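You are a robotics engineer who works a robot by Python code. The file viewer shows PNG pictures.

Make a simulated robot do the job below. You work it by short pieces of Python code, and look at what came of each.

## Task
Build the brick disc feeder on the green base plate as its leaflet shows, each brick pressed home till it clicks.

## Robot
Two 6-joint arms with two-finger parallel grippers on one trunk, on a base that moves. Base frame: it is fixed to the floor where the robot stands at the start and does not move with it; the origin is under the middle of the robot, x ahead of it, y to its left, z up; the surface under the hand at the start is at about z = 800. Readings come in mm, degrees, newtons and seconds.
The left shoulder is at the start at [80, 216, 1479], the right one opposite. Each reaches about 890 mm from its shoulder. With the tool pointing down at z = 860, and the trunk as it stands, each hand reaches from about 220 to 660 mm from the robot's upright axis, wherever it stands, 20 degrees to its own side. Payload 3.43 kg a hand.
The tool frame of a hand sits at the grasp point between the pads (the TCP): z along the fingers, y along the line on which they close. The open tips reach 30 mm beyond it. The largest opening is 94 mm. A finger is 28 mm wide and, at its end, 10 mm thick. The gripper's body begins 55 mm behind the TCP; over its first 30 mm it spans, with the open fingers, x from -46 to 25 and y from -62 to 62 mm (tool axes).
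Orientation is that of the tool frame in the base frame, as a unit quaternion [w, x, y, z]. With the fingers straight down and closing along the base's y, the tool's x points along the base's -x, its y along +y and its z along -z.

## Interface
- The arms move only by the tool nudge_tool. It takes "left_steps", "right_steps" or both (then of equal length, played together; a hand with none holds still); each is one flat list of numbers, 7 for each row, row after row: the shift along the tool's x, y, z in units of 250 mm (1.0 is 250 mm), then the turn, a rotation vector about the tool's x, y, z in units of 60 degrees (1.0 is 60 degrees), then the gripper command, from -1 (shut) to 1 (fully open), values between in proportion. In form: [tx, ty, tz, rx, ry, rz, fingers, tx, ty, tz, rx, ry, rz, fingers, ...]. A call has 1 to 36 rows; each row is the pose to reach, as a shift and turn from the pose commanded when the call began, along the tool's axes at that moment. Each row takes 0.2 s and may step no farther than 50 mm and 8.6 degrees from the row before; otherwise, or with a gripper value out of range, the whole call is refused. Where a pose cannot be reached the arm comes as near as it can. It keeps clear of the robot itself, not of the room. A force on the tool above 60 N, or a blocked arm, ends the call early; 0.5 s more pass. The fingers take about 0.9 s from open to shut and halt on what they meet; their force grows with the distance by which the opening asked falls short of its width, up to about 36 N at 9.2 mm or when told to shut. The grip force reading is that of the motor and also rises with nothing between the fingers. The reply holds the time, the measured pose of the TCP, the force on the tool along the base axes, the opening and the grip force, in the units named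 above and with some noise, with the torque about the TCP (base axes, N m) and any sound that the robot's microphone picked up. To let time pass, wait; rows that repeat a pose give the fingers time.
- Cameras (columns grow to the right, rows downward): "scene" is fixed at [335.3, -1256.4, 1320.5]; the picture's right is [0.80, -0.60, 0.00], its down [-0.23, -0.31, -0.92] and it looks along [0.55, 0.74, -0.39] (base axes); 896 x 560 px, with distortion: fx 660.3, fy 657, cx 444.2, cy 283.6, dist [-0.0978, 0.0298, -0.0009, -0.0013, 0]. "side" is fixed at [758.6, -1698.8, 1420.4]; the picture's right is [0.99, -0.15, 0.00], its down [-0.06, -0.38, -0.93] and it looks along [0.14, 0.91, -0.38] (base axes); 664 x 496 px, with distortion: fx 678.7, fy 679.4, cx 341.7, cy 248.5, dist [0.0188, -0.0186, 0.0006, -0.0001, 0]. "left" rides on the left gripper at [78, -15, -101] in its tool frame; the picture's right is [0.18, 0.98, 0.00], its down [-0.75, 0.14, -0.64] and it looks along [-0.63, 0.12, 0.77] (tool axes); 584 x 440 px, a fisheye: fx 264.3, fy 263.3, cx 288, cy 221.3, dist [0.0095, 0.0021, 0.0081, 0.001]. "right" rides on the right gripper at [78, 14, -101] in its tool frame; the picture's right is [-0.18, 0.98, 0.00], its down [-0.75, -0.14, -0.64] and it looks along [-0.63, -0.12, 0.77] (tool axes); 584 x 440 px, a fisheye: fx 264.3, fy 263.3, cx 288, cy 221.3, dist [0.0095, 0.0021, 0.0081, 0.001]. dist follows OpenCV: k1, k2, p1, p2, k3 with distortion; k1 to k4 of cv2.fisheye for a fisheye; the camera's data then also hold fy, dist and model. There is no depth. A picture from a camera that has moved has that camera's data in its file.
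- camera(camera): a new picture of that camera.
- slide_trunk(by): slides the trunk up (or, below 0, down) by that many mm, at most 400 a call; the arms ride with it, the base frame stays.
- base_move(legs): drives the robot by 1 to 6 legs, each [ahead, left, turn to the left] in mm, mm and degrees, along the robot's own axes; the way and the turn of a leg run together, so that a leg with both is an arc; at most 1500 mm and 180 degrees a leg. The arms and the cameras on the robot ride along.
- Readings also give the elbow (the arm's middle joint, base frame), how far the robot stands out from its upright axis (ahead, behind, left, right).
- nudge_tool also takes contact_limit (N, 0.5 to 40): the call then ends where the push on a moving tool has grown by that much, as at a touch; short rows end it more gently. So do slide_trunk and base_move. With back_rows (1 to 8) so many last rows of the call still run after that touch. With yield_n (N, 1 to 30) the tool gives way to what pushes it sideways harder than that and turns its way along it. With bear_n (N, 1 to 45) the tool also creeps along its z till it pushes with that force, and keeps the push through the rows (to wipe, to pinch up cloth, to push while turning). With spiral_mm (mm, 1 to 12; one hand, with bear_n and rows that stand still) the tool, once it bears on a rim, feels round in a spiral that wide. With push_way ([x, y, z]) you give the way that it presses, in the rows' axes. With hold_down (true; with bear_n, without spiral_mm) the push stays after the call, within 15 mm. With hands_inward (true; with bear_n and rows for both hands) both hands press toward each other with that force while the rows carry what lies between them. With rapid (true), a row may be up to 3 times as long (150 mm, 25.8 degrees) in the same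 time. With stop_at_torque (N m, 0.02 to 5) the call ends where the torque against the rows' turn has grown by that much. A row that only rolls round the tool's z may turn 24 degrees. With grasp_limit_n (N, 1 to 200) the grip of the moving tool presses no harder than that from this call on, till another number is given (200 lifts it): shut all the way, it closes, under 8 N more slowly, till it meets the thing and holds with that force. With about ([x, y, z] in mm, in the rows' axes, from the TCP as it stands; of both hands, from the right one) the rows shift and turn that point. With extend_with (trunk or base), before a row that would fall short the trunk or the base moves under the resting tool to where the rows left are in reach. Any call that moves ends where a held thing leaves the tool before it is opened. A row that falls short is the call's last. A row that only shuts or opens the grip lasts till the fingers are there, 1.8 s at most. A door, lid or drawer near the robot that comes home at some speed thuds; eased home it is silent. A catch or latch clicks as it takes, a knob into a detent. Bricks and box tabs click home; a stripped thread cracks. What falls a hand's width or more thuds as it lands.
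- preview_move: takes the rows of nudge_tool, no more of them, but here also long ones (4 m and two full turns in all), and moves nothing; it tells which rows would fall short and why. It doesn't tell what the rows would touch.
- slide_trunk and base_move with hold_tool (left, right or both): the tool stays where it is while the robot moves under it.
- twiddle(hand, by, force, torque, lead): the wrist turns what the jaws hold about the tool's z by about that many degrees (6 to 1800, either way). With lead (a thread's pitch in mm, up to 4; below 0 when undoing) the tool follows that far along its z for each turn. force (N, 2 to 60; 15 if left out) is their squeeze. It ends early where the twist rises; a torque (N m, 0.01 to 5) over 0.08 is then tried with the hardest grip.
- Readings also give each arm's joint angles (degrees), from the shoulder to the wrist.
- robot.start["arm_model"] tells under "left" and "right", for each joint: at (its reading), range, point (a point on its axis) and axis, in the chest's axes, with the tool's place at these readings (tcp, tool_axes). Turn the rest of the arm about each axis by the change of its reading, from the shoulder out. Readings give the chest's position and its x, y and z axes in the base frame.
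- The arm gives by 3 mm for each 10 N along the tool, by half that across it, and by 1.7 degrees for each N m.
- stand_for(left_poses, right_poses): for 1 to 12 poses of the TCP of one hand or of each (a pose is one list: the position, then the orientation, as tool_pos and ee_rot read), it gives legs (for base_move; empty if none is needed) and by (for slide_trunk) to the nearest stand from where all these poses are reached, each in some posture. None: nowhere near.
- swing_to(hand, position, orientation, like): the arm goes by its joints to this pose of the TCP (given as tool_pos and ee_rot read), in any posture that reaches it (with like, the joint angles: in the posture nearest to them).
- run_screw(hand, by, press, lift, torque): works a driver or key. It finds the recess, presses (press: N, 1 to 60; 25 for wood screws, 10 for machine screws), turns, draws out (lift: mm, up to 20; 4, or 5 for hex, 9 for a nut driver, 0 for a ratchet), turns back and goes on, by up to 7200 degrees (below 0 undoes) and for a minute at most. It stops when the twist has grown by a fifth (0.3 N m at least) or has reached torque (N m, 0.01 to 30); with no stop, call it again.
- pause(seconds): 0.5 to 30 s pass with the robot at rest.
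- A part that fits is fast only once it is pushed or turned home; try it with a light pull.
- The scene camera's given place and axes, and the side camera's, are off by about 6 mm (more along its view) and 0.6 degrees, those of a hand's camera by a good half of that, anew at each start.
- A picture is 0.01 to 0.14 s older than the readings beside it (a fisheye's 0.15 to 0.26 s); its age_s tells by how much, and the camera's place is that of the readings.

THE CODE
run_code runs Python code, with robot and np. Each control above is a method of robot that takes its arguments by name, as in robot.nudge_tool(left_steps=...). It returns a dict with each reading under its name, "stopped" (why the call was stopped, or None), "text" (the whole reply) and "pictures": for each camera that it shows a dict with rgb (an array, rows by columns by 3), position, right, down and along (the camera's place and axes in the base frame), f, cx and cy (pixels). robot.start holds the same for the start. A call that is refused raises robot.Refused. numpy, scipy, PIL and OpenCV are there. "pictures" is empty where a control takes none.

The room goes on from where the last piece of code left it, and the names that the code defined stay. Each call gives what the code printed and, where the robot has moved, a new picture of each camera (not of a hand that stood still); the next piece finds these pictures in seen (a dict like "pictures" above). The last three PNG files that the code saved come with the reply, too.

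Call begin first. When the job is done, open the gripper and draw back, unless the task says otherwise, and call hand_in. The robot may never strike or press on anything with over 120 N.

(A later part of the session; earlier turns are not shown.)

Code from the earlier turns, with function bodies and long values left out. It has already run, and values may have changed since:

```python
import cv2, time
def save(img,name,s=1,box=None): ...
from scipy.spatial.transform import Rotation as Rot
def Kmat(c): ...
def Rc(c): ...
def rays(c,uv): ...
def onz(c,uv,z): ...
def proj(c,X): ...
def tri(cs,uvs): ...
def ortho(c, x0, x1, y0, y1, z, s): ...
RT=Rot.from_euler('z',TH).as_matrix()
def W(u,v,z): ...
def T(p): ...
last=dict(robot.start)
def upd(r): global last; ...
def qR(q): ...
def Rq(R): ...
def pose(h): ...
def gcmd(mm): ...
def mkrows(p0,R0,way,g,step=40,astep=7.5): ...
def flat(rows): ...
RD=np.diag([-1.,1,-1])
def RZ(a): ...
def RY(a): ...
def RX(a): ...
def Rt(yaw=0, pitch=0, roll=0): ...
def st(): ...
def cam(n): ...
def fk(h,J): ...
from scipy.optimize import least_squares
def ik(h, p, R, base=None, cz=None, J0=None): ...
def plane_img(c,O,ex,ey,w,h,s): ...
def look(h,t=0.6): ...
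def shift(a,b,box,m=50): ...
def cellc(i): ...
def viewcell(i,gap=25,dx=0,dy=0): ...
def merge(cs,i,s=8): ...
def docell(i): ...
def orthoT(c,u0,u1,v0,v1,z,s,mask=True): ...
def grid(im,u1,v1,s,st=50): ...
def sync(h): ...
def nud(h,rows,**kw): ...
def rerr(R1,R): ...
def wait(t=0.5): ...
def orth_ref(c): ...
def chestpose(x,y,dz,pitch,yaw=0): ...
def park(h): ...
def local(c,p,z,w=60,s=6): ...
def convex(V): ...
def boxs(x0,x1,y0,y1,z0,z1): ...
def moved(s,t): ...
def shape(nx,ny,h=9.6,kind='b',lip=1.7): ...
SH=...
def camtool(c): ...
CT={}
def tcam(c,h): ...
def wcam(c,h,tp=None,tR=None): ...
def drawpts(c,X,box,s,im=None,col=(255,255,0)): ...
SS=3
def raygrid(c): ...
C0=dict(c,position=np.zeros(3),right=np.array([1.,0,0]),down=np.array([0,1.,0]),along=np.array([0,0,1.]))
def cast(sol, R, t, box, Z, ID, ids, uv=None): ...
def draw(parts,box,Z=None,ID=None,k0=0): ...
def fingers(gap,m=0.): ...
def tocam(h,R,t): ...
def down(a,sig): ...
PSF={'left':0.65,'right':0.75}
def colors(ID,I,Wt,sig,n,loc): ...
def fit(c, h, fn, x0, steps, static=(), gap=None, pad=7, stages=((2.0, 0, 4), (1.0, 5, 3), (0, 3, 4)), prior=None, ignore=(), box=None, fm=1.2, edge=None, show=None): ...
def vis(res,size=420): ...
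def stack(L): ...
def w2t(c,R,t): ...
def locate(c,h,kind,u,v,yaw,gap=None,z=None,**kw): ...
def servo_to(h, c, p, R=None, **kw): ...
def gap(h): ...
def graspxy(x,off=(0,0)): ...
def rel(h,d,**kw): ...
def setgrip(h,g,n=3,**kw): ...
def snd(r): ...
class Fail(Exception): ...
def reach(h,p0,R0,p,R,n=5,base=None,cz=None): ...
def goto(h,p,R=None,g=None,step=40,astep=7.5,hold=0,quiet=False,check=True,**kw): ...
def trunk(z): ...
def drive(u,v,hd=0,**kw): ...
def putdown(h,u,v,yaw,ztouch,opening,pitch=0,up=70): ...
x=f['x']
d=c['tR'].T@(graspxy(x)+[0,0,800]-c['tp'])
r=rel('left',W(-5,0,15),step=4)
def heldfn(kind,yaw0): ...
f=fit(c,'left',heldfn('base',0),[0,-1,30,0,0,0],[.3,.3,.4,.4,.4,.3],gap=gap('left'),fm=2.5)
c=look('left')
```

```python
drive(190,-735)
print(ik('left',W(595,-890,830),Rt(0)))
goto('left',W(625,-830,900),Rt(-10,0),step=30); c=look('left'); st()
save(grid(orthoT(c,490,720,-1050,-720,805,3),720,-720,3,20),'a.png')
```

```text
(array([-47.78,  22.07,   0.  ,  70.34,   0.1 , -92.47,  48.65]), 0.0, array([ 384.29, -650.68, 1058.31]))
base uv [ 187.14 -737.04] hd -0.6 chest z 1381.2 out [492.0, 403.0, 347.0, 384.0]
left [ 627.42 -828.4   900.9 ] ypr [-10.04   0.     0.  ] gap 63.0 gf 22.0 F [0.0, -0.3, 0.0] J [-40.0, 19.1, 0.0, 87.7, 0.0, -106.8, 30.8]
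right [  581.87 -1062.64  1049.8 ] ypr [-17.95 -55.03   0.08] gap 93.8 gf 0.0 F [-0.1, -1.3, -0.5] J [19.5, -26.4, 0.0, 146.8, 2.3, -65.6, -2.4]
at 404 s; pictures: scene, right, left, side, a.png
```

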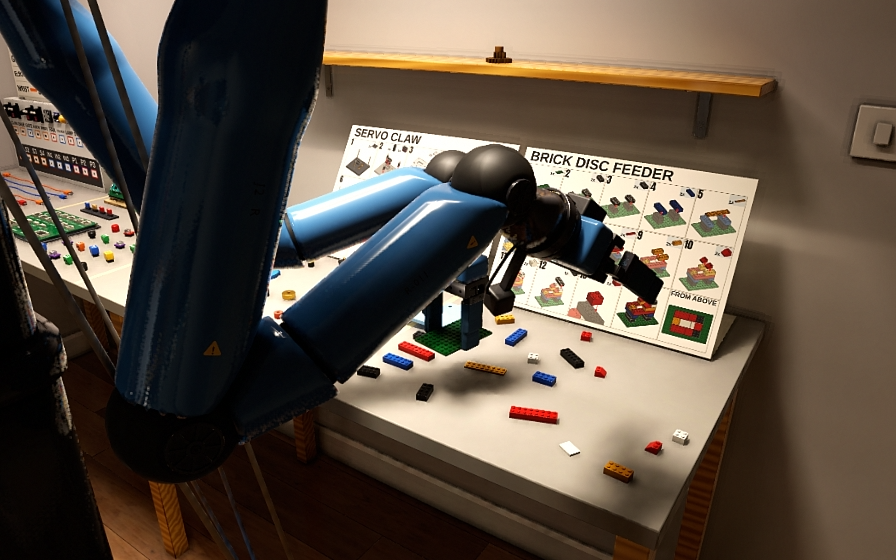

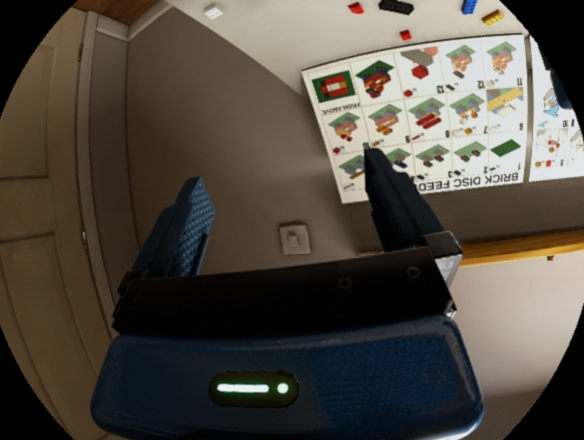

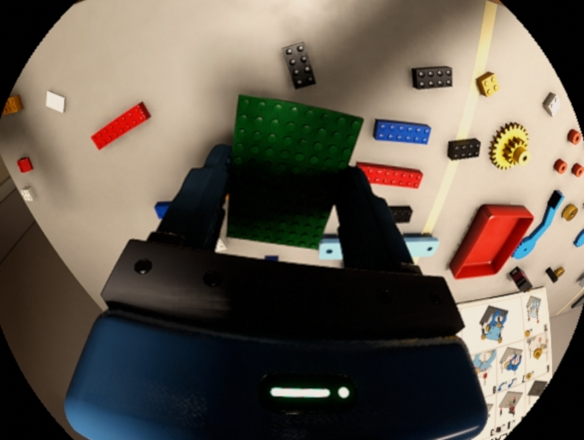

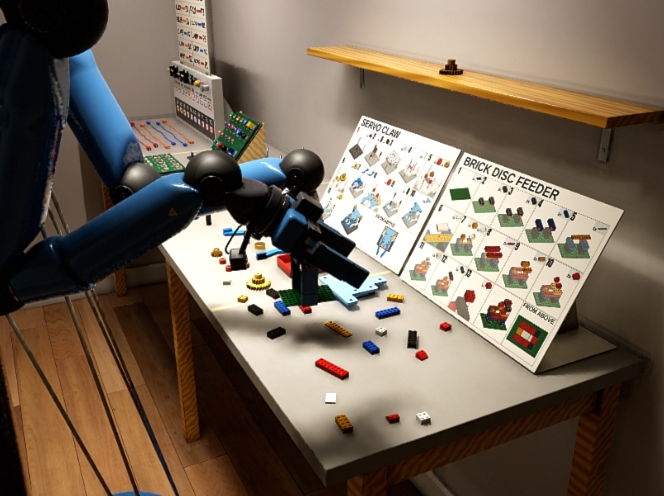

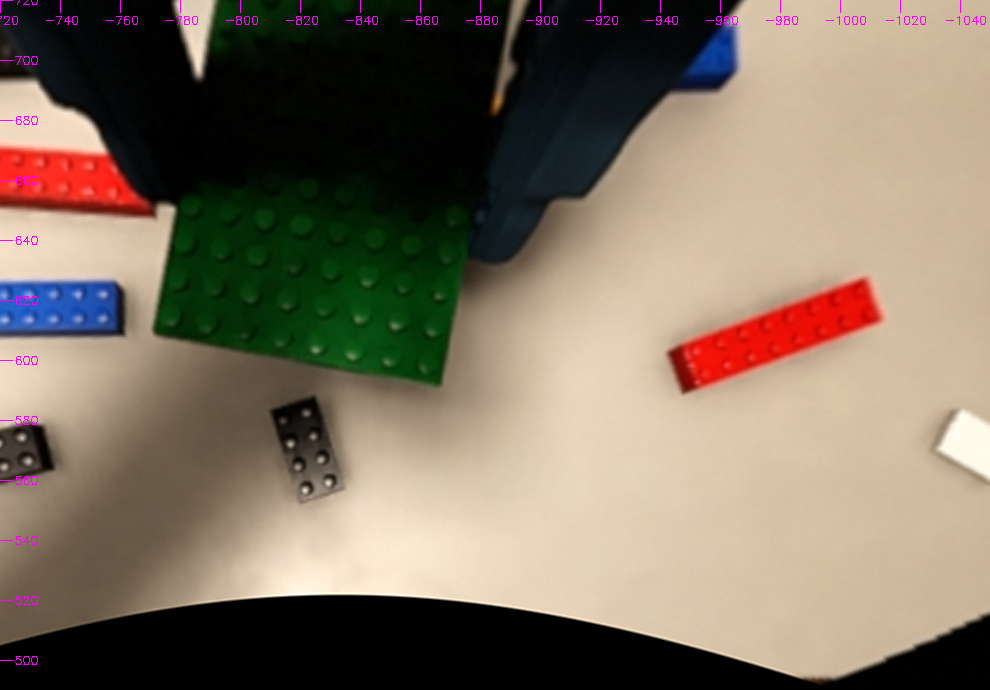

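```python
putdown('left',592,-888,0,830,71)
c=look('left'); f=locate(c,'left','base',592,-888,0,gap('left')); print(f['x'],f['rms']); save(vis(f,500),'a.png'); PL=f['x']
goto('left',W(640,-700,950),Rt(0,25))
goto('left',W(620,-400,1020),Rt(10,45)); st()
```

```text
goto off left 5.2 0.3
down stopped in row 7 (left hand): the force on the tool changed by as much as was asked; the commanded pose now lies on the row's line, as far along as the tool got [ 592.97 -889.89  830.9 ] [0.0, 0.2, 1.9]
[ 593.63 -891.94   -0.98] 7.99694299697876
goto off left 5.9 0.4
base uv [ 187.17 -736.94] hd -0.6 chest z 1379.5 out [458.0, 403.0, 395.0, 384.0]
left [ 614.39 -399.63 1021.7 ] ypr [  9.98 -44.83   0.36] gap 70.6 gf 0.0 F [0.0, -0.2, 0.1] J [26.9, -15.7, 0.0, 139.6, 11.2, -80.4, -13.4]
right [  580.82 -1062.61  1049.2 ] ypr [-17.95 -55.03   0.08] gap 93.8 gf 0.1 F [0.2, 0.0, 0.2] J [19.5, -26.4, 0.0, 146.8, 2.3, -65.6, -2.4]
at 416 s; pictures: scene, left, side, a.png
```

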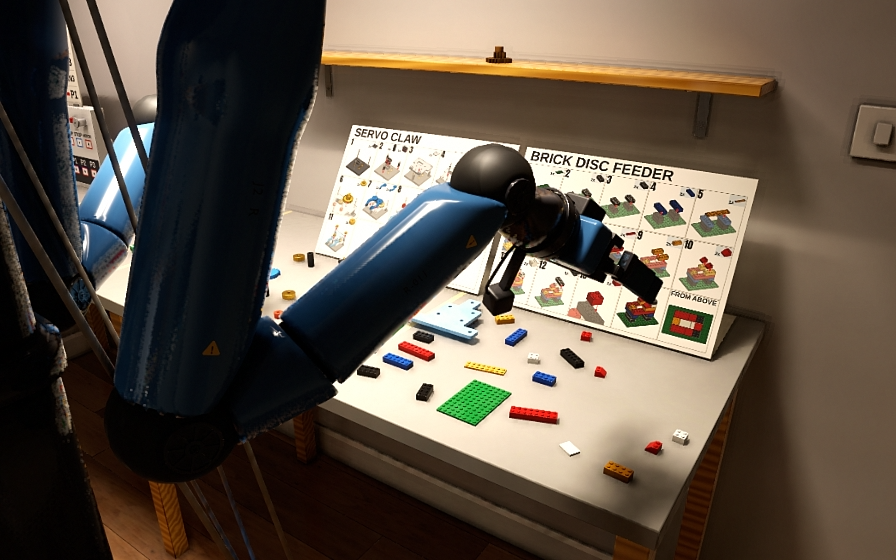

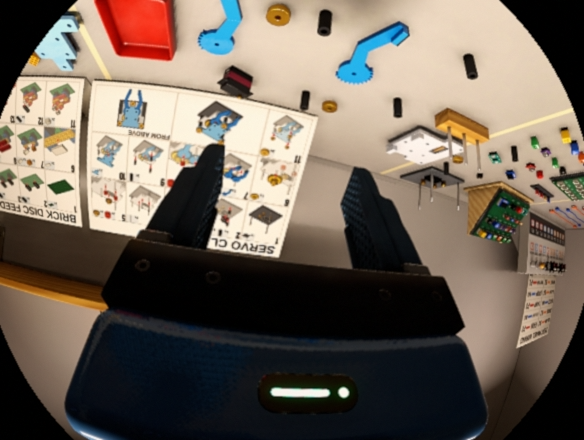

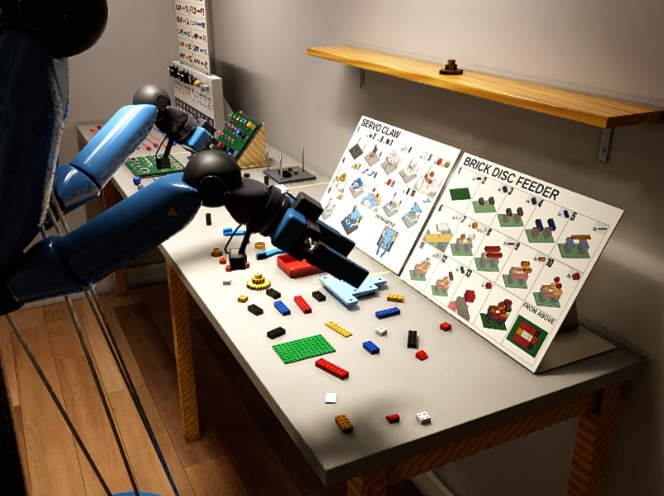

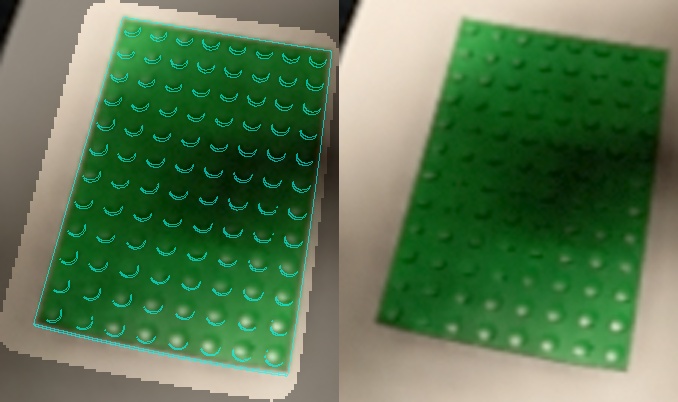

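```python
for cz in (1430,1470,1500): print(cz,[ik('right',W(u,v,z),Rt(0),None,cz)[0][5].round() for u,v,z in[(568,-890,940),(568,-890,900),(592,-890,830),(555,-1125,880),(555,-585,880),(750,-950,830)]])
trunk(1490)
goto('right',W(620,-900,960),Rt(0,20),g=1)
CAL=[]
def calshot(du,dv,z,yaw,pitch=0,roll=0):
    R=Rt(yaw,pitch,roll); goto('right',W(593+du,-891+dv,z),R,step=30,hold=1); c=look('right'); c['gap']=gap('right'); c['J']=last['right_joint angles']; CAL.append(c)
for a in [(0,0,900,0),(0,0,850,0),(10,0,843,0),(0,0,850,45),(0,0,850,90),(0,0,843,90),(0,10,900,90),(0,0,860,120),(0,0,865,60,-15),(0,0,865,0,15),(0,0,870,0,0,15),(0,0,870,0,0,-15),(0,0,850,-45),(0,0,843,-90),(0,0,870,-90),(0,-10,900,-90),(0,0,860,-120),(0,0,865,-60,-15),(0,0,880,0)]:
    calshot(*a)
st()
save(np.vstack([np.hstack([CAL[i+4*j]['rgb'][40:280,160:420] for i in range(4)]) for j in range(4)]),'a.png')
```

```text
1430 [np.float64(-111.0), np.float64(-104.0), np.float64(-91.0), np.float64(-100.0), np.float64(-94.0), np.float64(-83.0)]
1470 [np.float64(-104.0), np.float64(-96.0), np.float64(-84.0), np.float64(-93.0), np.float64(-87.0), np.float64(-74.0)]
1500 [np.float64(-98.0), np.float64(-91.0), np.float64(-78.0), np.float64(-87.0), np.float64(-81.0), np.float64(-65.0)]
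base uv [ 187.08 -736.91] hd -0.6 chest z 1486.6 out [458.0, 402.0, 395.0, 364.0]
left [ 614.33 -399.82 1130.6 ] ypr [  9.97 -44.73   0.4 ] gap 70.6 gf 0.1 F [0.0, -0.4, -0.1] J [26.8, -15.5, 0.0, 140.0, 11.1, -81.0, -13.2]
right [ 593.45 -891.32  879.6 ] ypr [0.12 0.32 0.17] gap 93.8 gf 0.1 F [0.4, 0.4, 0.0] J [-11.5, -3.4, 0.0, 93.2, 0.1, -90.0, 10.6]
at 459 s; pictures: scene, right, left, side, a.png
```

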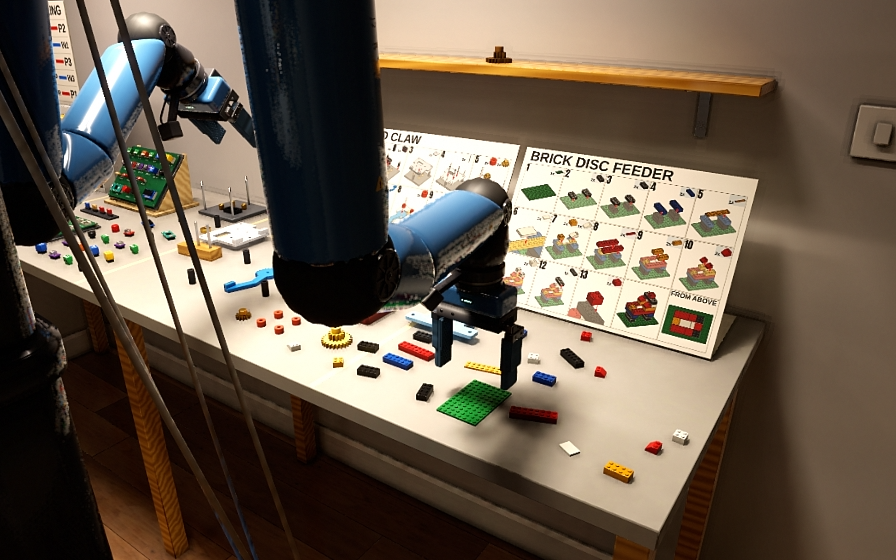

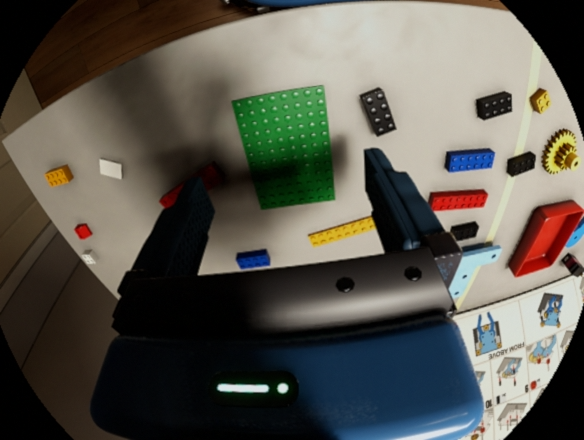

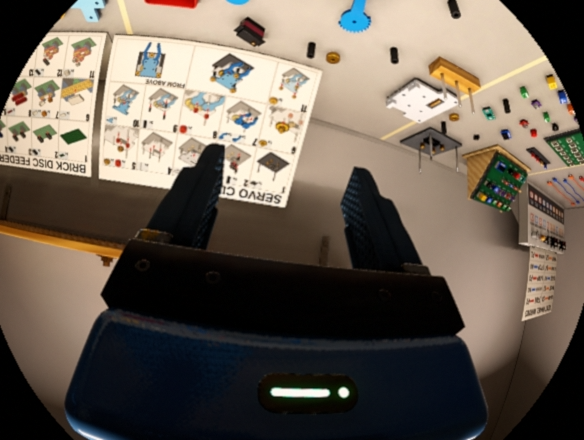

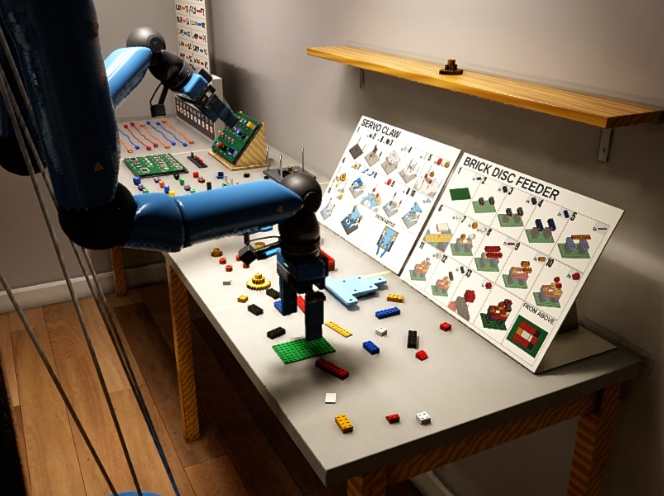

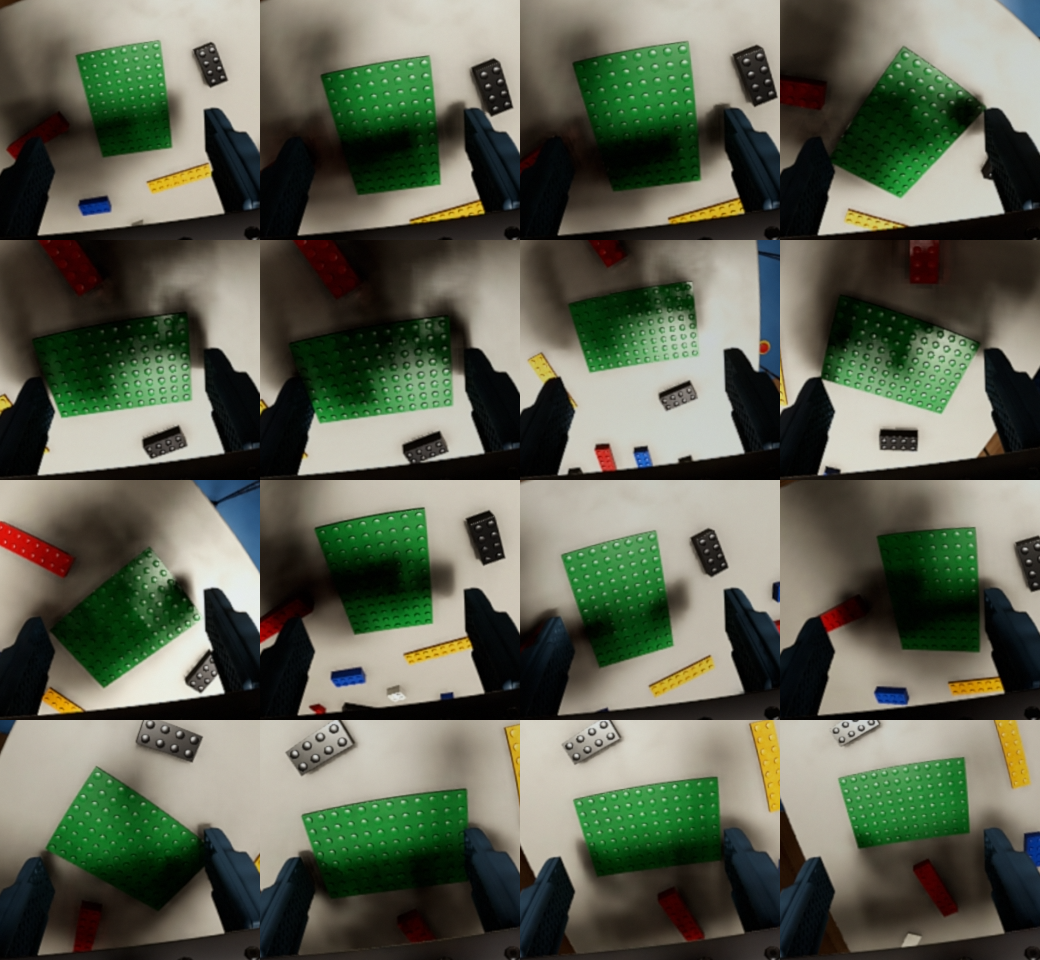

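```python
GAM=1.0
def fields(ID,I,Wt,sig,loc):
    gs,inv=np.unique(ID,return_inverse=True); inv=inv.reshape(ID.shape); H,Wd=I.shape[:2]
    ms=[down((inv==k).astype(np.float32),sig) for k in range(len(gs))]
    F=np.zeros((len(gs)+1,H,Wd,3),np.float32); mean=I[Wt>0].mean(0); F[:]=mean; info=[]
    for k,m in enumerate(ms):
        ys,xs=np.where(m>0.01)
        if len(ys)==0: info.append(None); continue
        mx=m.max(); L=loc if mx>0.9 else 2.5*loc
        sl=(slice(max(ys.min()-6,0),ys.max()+7),slice(max(xs.min()-6,0),xs.max()+7))
        w=((m/mx)**(6 if mx>0.9 else 2)*Wt)[sl]
        if w.sum()>0.3: F[k]=(I[sl]*w[...,None]).sum((0,1))/w.sum()
        def sm(a,L=L): return cv2.GaussianBlur(a,(0,0),L)+0.02*cv2.blur(a,(int(8*L)|1,)*2)
        den=sm(w*np.maximum(m[sl],0.45))+2e-3*w.max()+1e-6
        info.append((sl,w,den,sm))
    for it in range(3):
        M=np.zeros_like(I)
        for k,q in enumerate(info):
            if q: M[q[0]]+=ms[k][q[0]][...,None]*F[k][q[0]]
        r=I-M
        for k,q in enumerate(info):
            if q:
                sl,w,den,sm=q; F[k][sl]=np.clip(F[k][sl]+(1.0 if it==0 else 0.7)*sm(r[sl]*w[...,None])/den[...,None],0,255)
    lut=np.full(max(4000,ID.max()+1),len(gs)); lut[gs]=np.arange(len(gs)); F[-1]=I
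    yy,xx=np.mgrid[:ID.shape[0],:ID.shape[1]]; off=(yy//SS)*Wd+xx//SS; Ff=F.reshape(-1,3)
    return lambda ID_:down(Ff[lut[ID_]*(H*Wd)+off],sig)
def fit(c,h,fn,x0,steps,static=(),gap=None,pad=7,stages=((1.6,6,4),(0.8,4,2),(0,3.5,4)),prior=None,ignore=(),box=None,fm=1.2,studw=0.15,maskfn=None):
    x=np.array(x0,float); steps=np.array(steps,float)
    cv=lambda L:[(s,*tocam(h,R,t)) for s,R,t in L]
    if box is None:
        uv=np.concatenate([proj(C0,s['body']['V']@R.T+t) for s,R,t in cv(fn(x))]); q=pad+3
        box=(max(int(uv[:,0].min())-q,0),max(int(uv[:,1].min())-q,0),min(int(uv[:,0].max())+q+1,584),min(int(uv[:,1].max())+q+1,440))
    I0=c['rgb'][box[1]:box[3],box[0]:box[2]].astype(np.float32); I0=255*(I0/255)**GAM
    nm=len(fn(x)); nost=lambda L:[(dict(s,studs=[]),R,t) for s,R,t in L]
    Zs,IDs=draw(cv(static),box,k0=nm)
    Z,ID=draw(cv(fn(x)),box,Zs.copy(),IDs.copy())
    near=(ID>=2)&(ID<2+24*nm)
    Ri,ti=tocam(h,np.eye(3),np.zeros(3))
    if gap is not None:
        for s in fingers(gap,fm): cast(s,Ri,ti,box,Z,ID,np.ones(6,int))
    for s,R,t in cv(ignore): cast(s,R,t,box,Z,ID,np.ones(len(s['D']),int))
    W0=(down((ID==1).astype(np.float32),0.6)<0.1).astype(np.float32)
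    W0*=cv2.dilate((down(near.astype(np.float32),.5)>.3).astype(np.uint8),cv2.getStructuringElement(cv2.MORPH_ELLIPSE,(2*pad+1,2*pad+1)))
    if maskfn: W0*=maskfn(box)
    if not W0.any(): raise Fail('nothing visible')
    if studw<0.5: 
        Zs,IDs=draw(nost(cv(static)),box,k0=nm); rend=lambda x:draw(nost(cv(fn(x))),box,Zs.copy(),IDs.copy())[1]
    else: rend=lambda x:draw(cv(fn(x)),box,Zs.copy(),IDs.copy())[1]
    for bl,loc,its in stages:
        if bl:
            wb=cv2.GaussianBlur(W0,(0,0),bl); I=cv2.GaussianBlur(I0*W0[...,None],(0,0),bl)/(wb[...,None]+1e-4); Wt=W0*(wb>0.75)
        else: I=I0; Wt=W0
        sig=np.hypot(PSF[h],bl); k=1+bl
        for it in range(its):
            ID=rend(x); mod=fields(ID,I,Wt,sig,loc); M=mod(ID); r=I-M
            if it%2==0:
                J=[]
                for j in range(len(x)):
                    e=np.zeros(len(x)); e[j]=steps[j]*k
                    J.append((mod(rend(x+e))-mod(rend(x-e)))/(2*k))
                J=np.stack(J,-1)
                lum=cv2.GaussianBlur(I.mean(-1),(0,0),3); sc_=(12+0.2*lum)
            rn=np.linalg.norm(r,axis=-1)/sc_; w=Wt/(1+(rn/1.5)**2)/sc_**2
            Jw=(J*w[...,None,None]).reshape(-1,len(x)); H=Jw.T@J.reshape(-1,len(x)); g=1.3*Jw.T@r.ravel()
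            if prior is not None:
                pw=(steps/np.array(prior[1],float))**2; H=H+np.diag(pw); g=g+pw*(np.array(prior[0])-x)/steps
            d=np.linalg.solve(H+1e-3*np.eye(len(x)),g)
            d/=max(1,np.abs(d).max()/(4*k)); x=x+d*steps
    ID=rend(x); mod=fields(ID,I,Wt,sig,loc); M=mod(ID)
    C=np.linalg.inv(H+1e-3*np.eye(len(x)))*np.outer(steps,steps)
    ew=np.sqrt((J**2).sum((-1,-2)))*Wt
    res=dict(x=x,sd=np.sqrt(np.diag(C)),C=C,rms=float(np.sqrt((((I-M)**2).mean(-1)*ew).sum()/ew.sum())),box=box,ID=draw(cv(fn(x)),box,*draw(cv(static),box,k0=nm))[1],M=M,W=W0,I=I0,last=d*steps)
    mv=(ID[1::SS,1::SS]>=2)&(ID[1::SS,1::SS]<2+24*nm)&(W0>0)
    res['rgb']=np.median(c['rgb'][box[1]:box[3],box[0]:box[2]][mv],axis=0) if mv.any() else None
    return res
def vis(res,size=420,gam=0.6):
    I=res['I'];s=max(2,int(size/max(I.shape[:2])))
    a=cv2.resize(I,None,fx=s,fy=s,interpolation=cv2.INTER_CUBIC).clip(0,255); a=255*(a/255)**(gam/GAM)
    ID=cv2.resize(res['ID'],a.shape[1::-1],interpolation=cv2.INTER_NEAREST); g=np.where(ID>=2,np.where((ID-2)%24>=8,-((ID-2)//24)-1,ID),0)
    e=np.zeros(ID.shape,bool); e[1:]|=g[1:]!=g[:-1]; e[:,1:]|=g[:,1:]!=g[:,:-1]
    Wm=cv2.resize(res['W'],a.shape[1::-1],interpolation=cv2.INTER_NEAREST)>0
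    b=a.copy(); b[e&Wm]=0.4*b[e&Wm]+0.6*np.array((0,255,255)); b[~Wm]*=0.6
    return np.hstack([a,b])[::-1,::-1].astype(np.uint8)
def bodyfn(c,parts):  # x = u,v,z,yaw,rx,ry ; parts: (kind,offset,yaw)
    def fn(x):
        R=RT@RX(x[4])@RY(x[5])@RZ(x[3]); t=W(*x[:3])
        return [(SH[k],*w2t(c,R@RZ(y),t+R@np.array(o,float))) for k,o,y in parts]
    return fn
t=time.time(); FC=[]
for c in CAL:
    x0=[593.5,-891,800,-1,0,0]
    f=fit(c,'right',bodyfn(c,[('base',(0,0,0),0)]),x0,[.3,.3,.5,.3,.6,.6],gap=c['gap'],fm=2.5,prior=(x0,[20,20,20,10,1,1])); FC.append(f)
    print(f['x'],f['sd'],round(f['rms'],1),np.abs(f['last']).max().round(2))
print(time.time()-t)
save(stack([vis(FC[i],450) for i in (2,5,13)]),'a.png')
```

```text
[ 597.46 -894.    797.43   -1.02   -0.05   -1.01] [0.05 0.03 0.13 0.05 0.19 0.11] 6.2 0.01
[ 597.33 -892.34  797.54   -1.08   -0.25   -0.83] [0.03 0.02 0.07 0.03 0.12 0.06] 7.4 0.02
[ 598.35 -892.83  797.71   -1.06   -0.21   -0.67] [0.03 0.02 0.07 0.04 0.12 0.06] 6.4 0.06
[ 597.16 -892.82  800.68   -2.17   -2.12   -2.05] [0.06 0.04 0.1  0.06 0.12 0.1 ] 7.6 0.03
[ 594.36 -895.45  807.01   -0.3    -6.84    1.13] [0.05 0.07 0.13 0.1  0.09 0.16] 8.3 0.27
[ 594.49 -894.53  807.99   -0.66   -6.76    0.57] [0.04 0.05 0.1  0.11 0.07 0.17] 7.4 0.2
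[ 595.2  -889.54  799.32   -0.64   -2.15    0.55] [0.17 0.13 0.42 0.14 0.36 0.39] 7.4 0.25
[ 594.92 -888.78  801.72   -2.54   -2.28   -2.01] [0.18 0.21 0.48 0.14 0.34 0.27] 7.3 0.09
[ 595.39 -891.85  800.94   -1.98   -6.09   -1.81] [0.07 0.04 0.26 0.12 0.32 0.28] 8.8 0.12
[ 597.27 -892.42  797.58   -0.92    0.06   -0.9 ] [0.05 0.02 0.08 0.03 0.1  0.05] 9.9 0.01
[ 598.24 -893.36  795.81   -1.13   -0.61   -0.81] [0.04 0.02 0.1  0.04 0.14 0.08] 6.7 0.02
[ 598.35 -894.09  797.97   -0.97    0.07   -0.85] [0.04 0.03 0.09 0.04 0.11 0.08] 6.0 0.21
[ 595.82 -892.38  797.31   -1.24   -1.52    0.04] [0.03 0.06 0.15 0.05 0.17 0.13] 5.8 0.03
[ 594.06 -889.24  798.06   -2.15   -1.31    1.46] [0.03 0.03 0.06 0.06 0.08 0.15] 12.6 0.13
[ 595.89 -890.9   796.61   -1.19   -1.7    -0.1 ] [0.03 0.04 0.08 0.06 0.1  0.18] 8.1 0.07
[ 594.72 -889.38  796.56   -0.84   -1.56   -0.58] [0.04 0.04 0.1  0.06 0.15 0.19] 7.7 0.02
[ 595.62 -888.34  798.86   -0.7    -0.97   -0.99] [0.03 0.04 0.11 0.04 0.09 0.12] 7.4 0.02
[ 594.93 -891.32  797.26   -1.27   -1.41    0.7 ] [0.05 0.05 0.14 0.09 0.22 0.3 ] 6.3 0.01
[ 597.86 -892.34  796.71   -0.95    0.01   -0.9 ] [0.04 0.02 0.11 0.04 0.16 0.09] 6.5 0.01
53.90234041213989
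at 459 s; pictures: a.png
```

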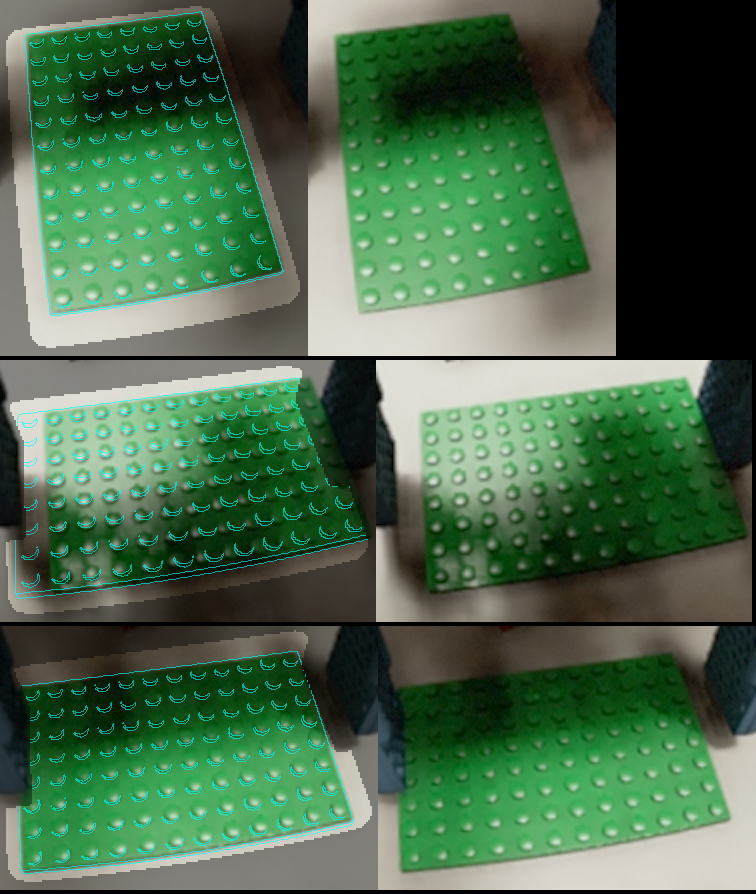

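```python
c=CAL[6]; tc=tcam(c,'right'); g=c['gap']/2
X=[(x,y*(g+t),z) for y in(-1,1) for x in (14,-14) for t in (0,10) for z in np.arange(30,-55,-2.5)]
im=drawpts(tc,X,(110,120,470,300),4); im=(255*(im/255.)**0.6).astype(np.uint8); save(im,'a.png')
print(CT['right'])
```

```text
(array([  78.13,   14.32, -100.87]), array([[-0.18, -0.75, -0.63],
       [ 0.98, -0.14, -0.12],
       [-0.  , -0.64,  0.77]]))
at 459 s; pictures: a.png
```

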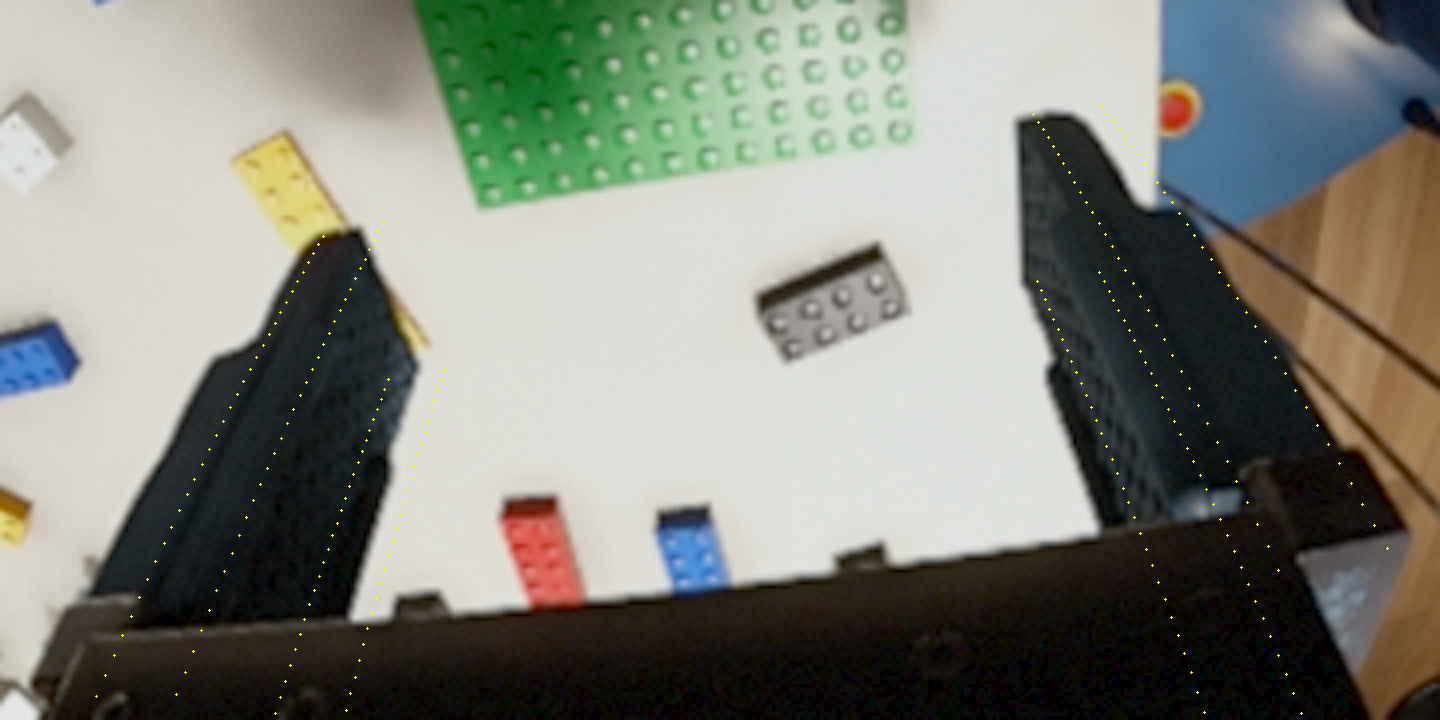

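```python
def x2T(x): return RT@RX(x[4])@RY(x[5])@RZ(x[3]),W(*x[:3])
def T2x(R,t):
    a=Rot.from_matrix(RT.T@R).as_euler('XYZ',degrees=True); return np.r_[T(t),a[2],a[0],a[1]]
def handeye(cs,fs,h,pl0,good):
    p0,Q0=CT[h]
    def pred(q,c):
        p=p0+q[:3]; Q=Rot.from_rotvec(np.radians(q[3:6])).as_matrix()@Q0
        R,t=x2T([q[6],q[7],q[8],q[9],0,0]); R,t=w2t(c,R,t); R,t=Q.T@R,Q.T@(t-p); R,t=Q0@R,Q0@t+p0
        return T2x(c['tR']@R,c['tR']@t+c['tp'])
    def res(q):
        L=[]
        for i in good:
            S=fs[i]['C']*9+np.diag([.7,.7,.7,.12,.12,.12])**2
            L.append(np.linalg.solve(np.linalg.cholesky(S),fs[i]['x']-pred(q,cs[i])))
        return np.r_[np.concatenate(L),q[:3]/3,q[3:6]/.5]
    s=least_squares(res,np.r_[np.zeros(6),pl0],loss='soft_l1'); q=s.x
    print('q',q,'sd',np.sqrt(np.diag(np.linalg.inv(s.jac.T@s.jac))))
    for i in good: print(i,fs[i]['x']-pred(q,cs[i]))
    return (p0+q[:3],Rot.from_rotvec(np.radians(q[3:6])).as_matrix()@Q0),q[6:]
CT0=dict(CT)
CT['right'],pl=handeye(CAL,FC,'right',[595,-891,800,-1],[0,1,2,9,10,11,12,14,15,16,17,18])
FC=[]
for c in CAL:
    x0=[pl[0],pl[1],pl[2],pl[3],0,0]
    f=fit(c,'right',bodyfn(c,[('base',(0,0,0),0)]),x0,[.3,.3,.5,.3,.6,.6],gap=c['gap'],fm=1.5,pad=5,stages=((0.7,4,4),(0,3,4)),prior=(x0,[20,20,20,10,.5,.5])); FC.append(f)
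    print(f['x'],f['sd'],round(f['rms'],1),np.abs(f['last']).max().round(2))
```

```text
q [  -2.61    2.17   -1.06   -0.11    0.86   -0.32  597.98 -890.08  797.08   -0.71] sd [0.49 0.85 1.72 0.15 0.1  0.42 0.39 0.4  1.71 0.42]
0 [-0.88 -0.89  0.14  0.01  0.07 -0.15]
1 [-0.25  0.67  0.24 -0.05 -0.13  0.04]
2 [ 0.86  0.11  0.57 -0.03 -0.09  0.19]
9 [-0.59  0.53  0.61  0.14  0.09 -0.04]
10 [ 0.47 -0.36 -0.72  0.11 -0.49 -0.06]
11 [ 0.38 -1.19 -0.01 -0.18  0.18  0.07]
12 [ 0.16 -0.5   0.09 -0.2  -0.82  0.56]
14 [ 0.83 -0.93 -0.52 -0.16 -0.83 -0.21]
15 [-0.32  1.08 -0.48  0.19 -0.7  -0.69]
16 [ 0.07  0.11  1.7   0.32 -0.28 -1.52]
17 [-0.39  0.22 -0.23 -0.28 -0.56  0.96]
18 [-0.19  0.73 -0.56  0.09  0.13 -0.04]
[ 597.09 -890.96  797.25   -0.71    0.09   -0.16] [0.05 0.03 0.13 0.05 0.18 0.11] 6.2 0.02
[ 597.76 -889.41  797.28   -0.75   -0.13   -0.  ] [0.03 0.02 0.07 0.03 0.12 0.06] 7.1 0.01
[ 598.92 -889.96  797.6    -0.71   -0.07    0.22] [0.03 0.02 0.07 0.03 0.12 0.06] 6.6 0.02
[ 597.49 -890.05  798.98   -1.06   -1.26    0.02] [0.04 0.03 0.09 0.04 0.11 0.07] 6.7 0.03
[ 598.06 -890.45  796.94   -0.67   -0.96    0.21] [0.05 0.06 0.13 0.07 0.12 0.14] 6.8 0.02
[ 598.67 -889.41  797.99   -1.08   -0.53   -0.22] [0.05 0.07 0.15 0.08 0.12 0.15] 6.7 0.1
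[ 598.38 -889.1   796.47   -0.59   -0.69   -0.01] [0.04 0.05 0.14 0.07 0.17 0.25] 6.8 0.04
[ 598.15 -888.08  797.19   -0.99   -0.19   -0.58] [0.05 0.05 0.11 0.08 0.13 0.16] 6.4 0.18
[ 598.29 -890.    796.76   -1.     -1.18   -0.21] [0.04 0.03 0.12 0.06 0.19 0.17] 7.1 0.01
[ 597.41 -889.55  797.68   -0.56    0.1    -0.05] [0.05 0.02 0.08 0.03 0.09 0.05] 9.5 0.01
[ 598.46 -890.41  796.3    -0.58   -0.47   -0.09] [0.04 0.02 0.1  0.04 0.14 0.08] 6.7 0.02
[ 598.48 -891.01  797.27   -0.8     0.05    0.49] [0.04 0.03 0.09 0.03 0.1  0.07] 6.2 0.05
[ 598.15 -890.54  797.19   -0.89   -0.73    0.6 ] [0.03 0.06 0.15 0.05 0.16 0.13] 5.6 0.1
[ 597.06 -889.46  798.24   -0.77   -0.55   -0.25] [0.03 0.03 0.07 0.06 0.07 0.16] 8.9 0.0
[ 598.82 -890.99  796.59   -0.78   -0.76   -0.43] [0.03 0.04 0.08 0.05 0.09 0.16] 7.7 0.03
[ 597.66 -888.99  796.57   -0.55   -0.62   -0.58] [0.03 0.04 0.1  0.05 0.14 0.19] 7.4 0.01
[ 597.97 -890.04  798.61   -0.42   -0.34   -1.41] [0.03 0.04 0.11 0.04 0.09 0.12] 6.9 0.01
[ 597.55 -889.88  796.64   -0.92   -0.77    0.87] [0.05 0.05 0.16 0.08 0.23 0.25] 6.2 0.01
[ 597.79 -889.35  796.46   -0.63    0.16   -0.09] [0.04 0.02 0.1  0.04 0.15 0.09] 6.4 0.01
at 459 s; pictures: none, as the robot has not moved
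```

```python
CT['right'],pl=handeye(CAL,FC,'right',pl,list(range(len(CAL))))
goto('right',W(604,-890,848),Rt(-0.7),g=gcmd(75),step=15,hold=2); c=look('right')
def platefit(c,pl,parts=None,zs=20,**kw):
    x0=[pl[0],pl[1],pl[2],pl[3],0,0]
    return fit(c,'right',bodyfn(c,parts or [('base',(0,0,0),0)]),x0,[.3,.3,.5,.3,.6,.6],gap=gap('right'),fm=1.5,pad=5,stages=((1.2,5,2),(0.6,4,2),(0,3,4)),prior=(x0,[20,20,zs,10,.05,.05]),**kw)
f=platefit(c,pl); d=c['tR'].T@(W(*f['x'][:3])-c['tp']); print(f['x'],d)
assert abs(d[1])<3
TOUCH=[]
for k in range(3):
    r=rel('right',(0,0,825-pose('right')[0][2]),step=1.2,contact_limit=2,quiet=True); r=wait(1); c=look('right'); f=platefit(c,pl); TOUCH.append(c)
    print(r['right_mean force'],c['tp'][2],f['x'],c['tR'].T@(W(*f['x'][:3])-c['tp']),last['right_joint angles'])
    rel('right',(0,0,6),step=3)
save(vis(f,600),'a.png')
goto('right',W(560,-1000,900),step=20)
FG=[]
for g in (94,60,30,16,0):
    setgrip('right',gcmd(g),2); c=look('right'); c['gap']=gap('right'); FG.append(c)
ims=[]
for c in FG[1:]:
    g=c['gap']/2; X=[(x,y*(g+t),z) for y in(-1,1) for x in (14,-14) for t in (0,10) for z in np.arange(30,-55,-2.5)]
    ims.append((255*(drawpts(tcam(c,'right'),X,(200,140,380,240),4)/255.)**0.5).astype(np.uint8))
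save(np.vstack([np.hstack(ims[:2]),np.hstack(ims[2:])]),'b.png'); print([c['gap'] for c in FG])
```

```text
q [   0.25    0.21   -0.11   -0.03   -0.03   -0.03  597.96 -889.69  797.25   -0.72] sd [0.38 0.65 1.43 0.11 0.1  0.37 0.22 0.25 1.42 0.37]
0 [-0.99 -0.9   0.15  0.04  0.12 -0.2 ]
1 [-0.35  0.62  0.18 -0.   -0.09 -0.04]
2 [ 0.8   0.06  0.49  0.04 -0.04  0.19]
3 [-0.81 -0.23  1.87 -0.31 -1.21  0.02]
4 [-0.23 -0.91 -0.17  0.08 -0.93  0.24]
5 [ 0.38  0.13  0.88 -0.33 -0.5  -0.19]
6 [ 0.07  0.47 -0.65  0.16 -0.65  0.02]
7 [-0.03  1.31  0.07 -0.24 -0.18 -0.54]
8 [-0.02 -0.23 -0.3  -0.26 -1.13 -0.2 ]
9 [-0.72  0.48  0.52  0.19  0.13 -0.08]
10 [ 0.36 -0.42 -0.73  0.16 -0.43 -0.13]
11 [ 0.37 -0.95  0.08 -0.04  0.08  0.47]
12 [ 0.32 -0.5   0.09 -0.14 -0.73  0.55]
13 [-0.57  0.39  1.13 -0.02 -0.59 -0.29]
14 [ 1.21 -1.15 -0.51 -0.03 -0.8  -0.47]
15 [ 0.06  0.83 -0.54  0.2  -0.66 -0.61]
16 [ 0.38 -0.39  1.5   0.33 -0.38 -1.42]
17 [-0.15  0.07 -0.42 -0.18 -0.78  0.82]
18 [-0.3   0.7  -0.64  0.12  0.19 -0.13]
[ 598.27 -889.27  797.95   -0.55    0.02    0.05] [ 5.27  0.77 51.08]
[-0.16, 0.04, 0.83] 829.6 [ 597.93 -889.51  797.09   -0.52    0.      0.07] [ 5.86  0.68 32.54] [-11.4, 0.0, 0.0, 80.3, 0.1, -80.5, 11.0]
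[-0.23, -0.13, 0.73] 830.7 [ 597.97 -890.7   798.17   -0.53    0.01    0.06] [ 5.86  1.29 32.56] [-11.3, 0.0, 0.0, 80.3, 0.1, -80.5, 10.9]
[-0.19, 0.15, 0.3] 830.3 [ 598.32 -889.39  797.77   -0.55    0.01    0.06] [ 6.    0.76 32.56] [-11.4, 0.0, 0.0, 80.3, 0.1, -80.5, 10.9]
[93.8, 59.9, 30.1, 16.0, 0.0]
at 486 s; pictures: scene, right, side, a.png, b.png
```

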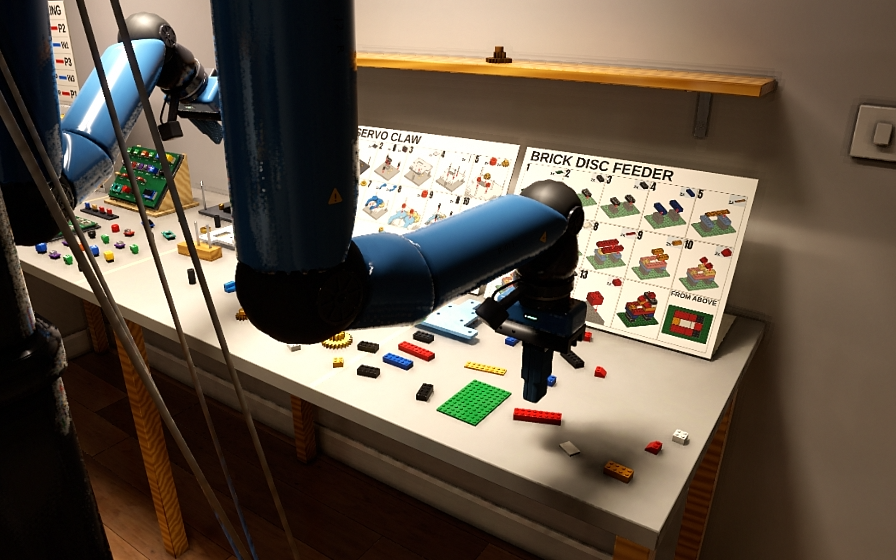

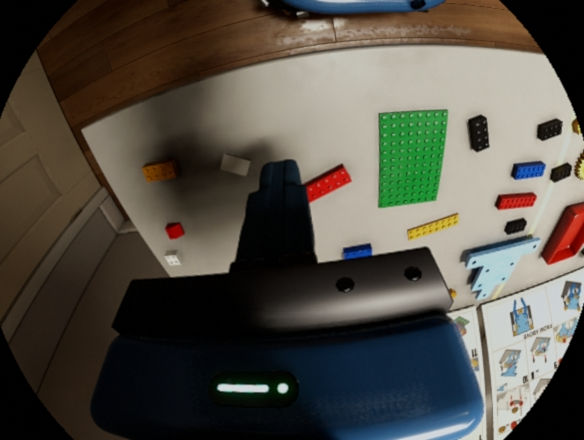

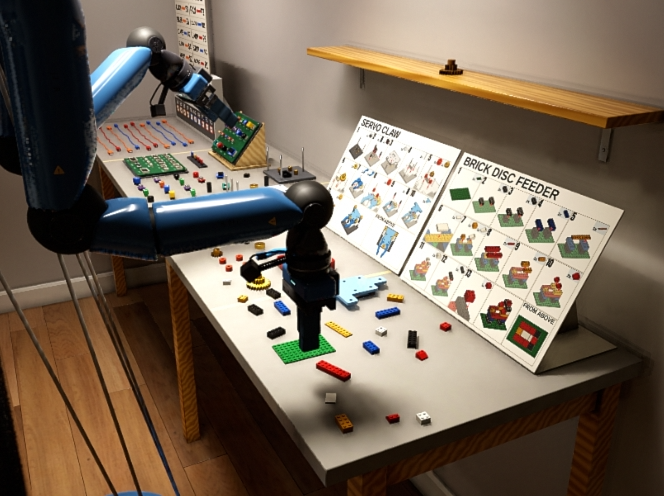

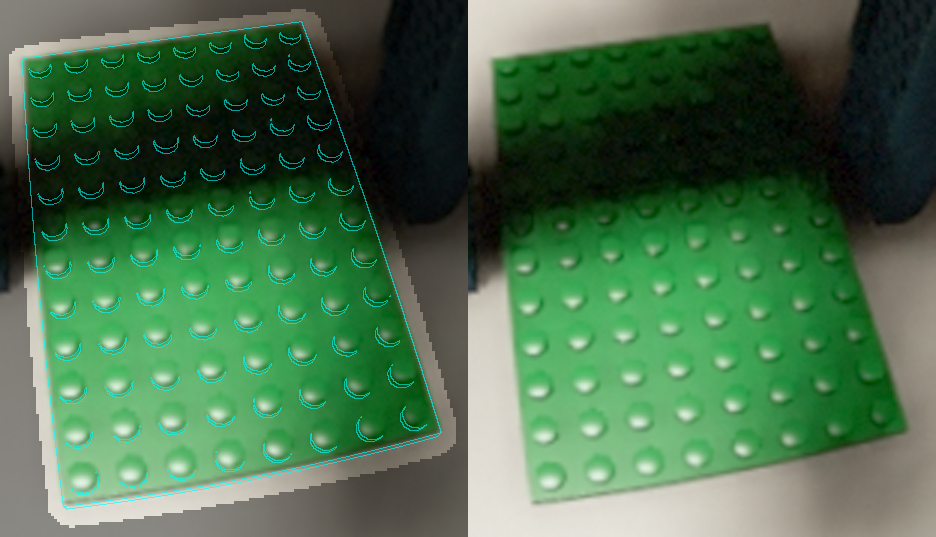

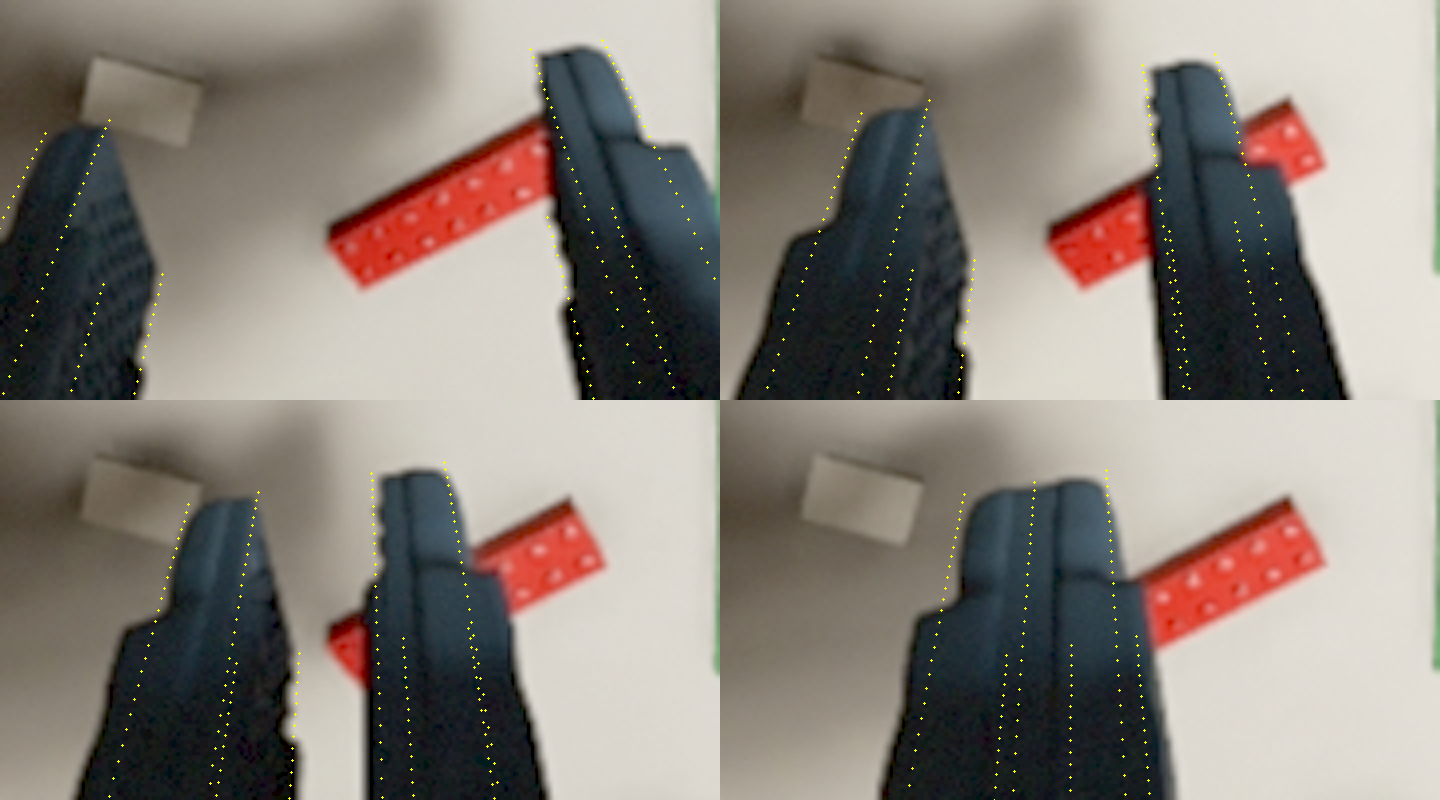

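```python
goto('right',W(615,-890,846),Rt(-0.6),step=20)
for k in range(2):
    r=rel('right',(0,0,825-pose('right')[0][2]),step=1.2,contact_limit=2,quiet=True); r=wait(1); c=look('right'); f=platefit(c,pl)
    print(r['right_mean force'],c['tp'][2],f['x'],c['tR'].T@(W(*f['x'][:3])-c['tp']),last['right_joint angles'])
    rel('right',(0,0,6),step=3)
goto('right',W(560,-890,880),Rt(0,20),g=1)
goto('right',W(560,-890,865),Rt(0,50)); c=look('right'); print(T(c['position'])); clow=c
f=platefit(c,pl); print(f['x']); save(vis(f,700,1.0),'a.png')
goto('right',W(590,-890,890),Rt(0,0))
```

```text
[0.2, -0.01, 0.44] 834.5 [ 599.46 -889.9   797.18   -0.74   -0.02    0.07] [16.03  0.08 37.33] [-11.1, 1.5, 0.0, 79.5, 0.2, -80.9, 11.2]
[-0.3, -0.07, 0.97] 835.2 [ 599.14 -888.52  797.84   -0.65   -0.03    0.06] [14.31 -0.03 37.35] [-11.2, 1.2, 0.0, 79.8, 0.2, -81.0, 11.2]
[ 434.64 -877.55  870.6 ]
[ 598.04 -888.27  797.62   -0.29    0.09   -0.39]
at 502 s; pictures: scene, right, side, a.png
```

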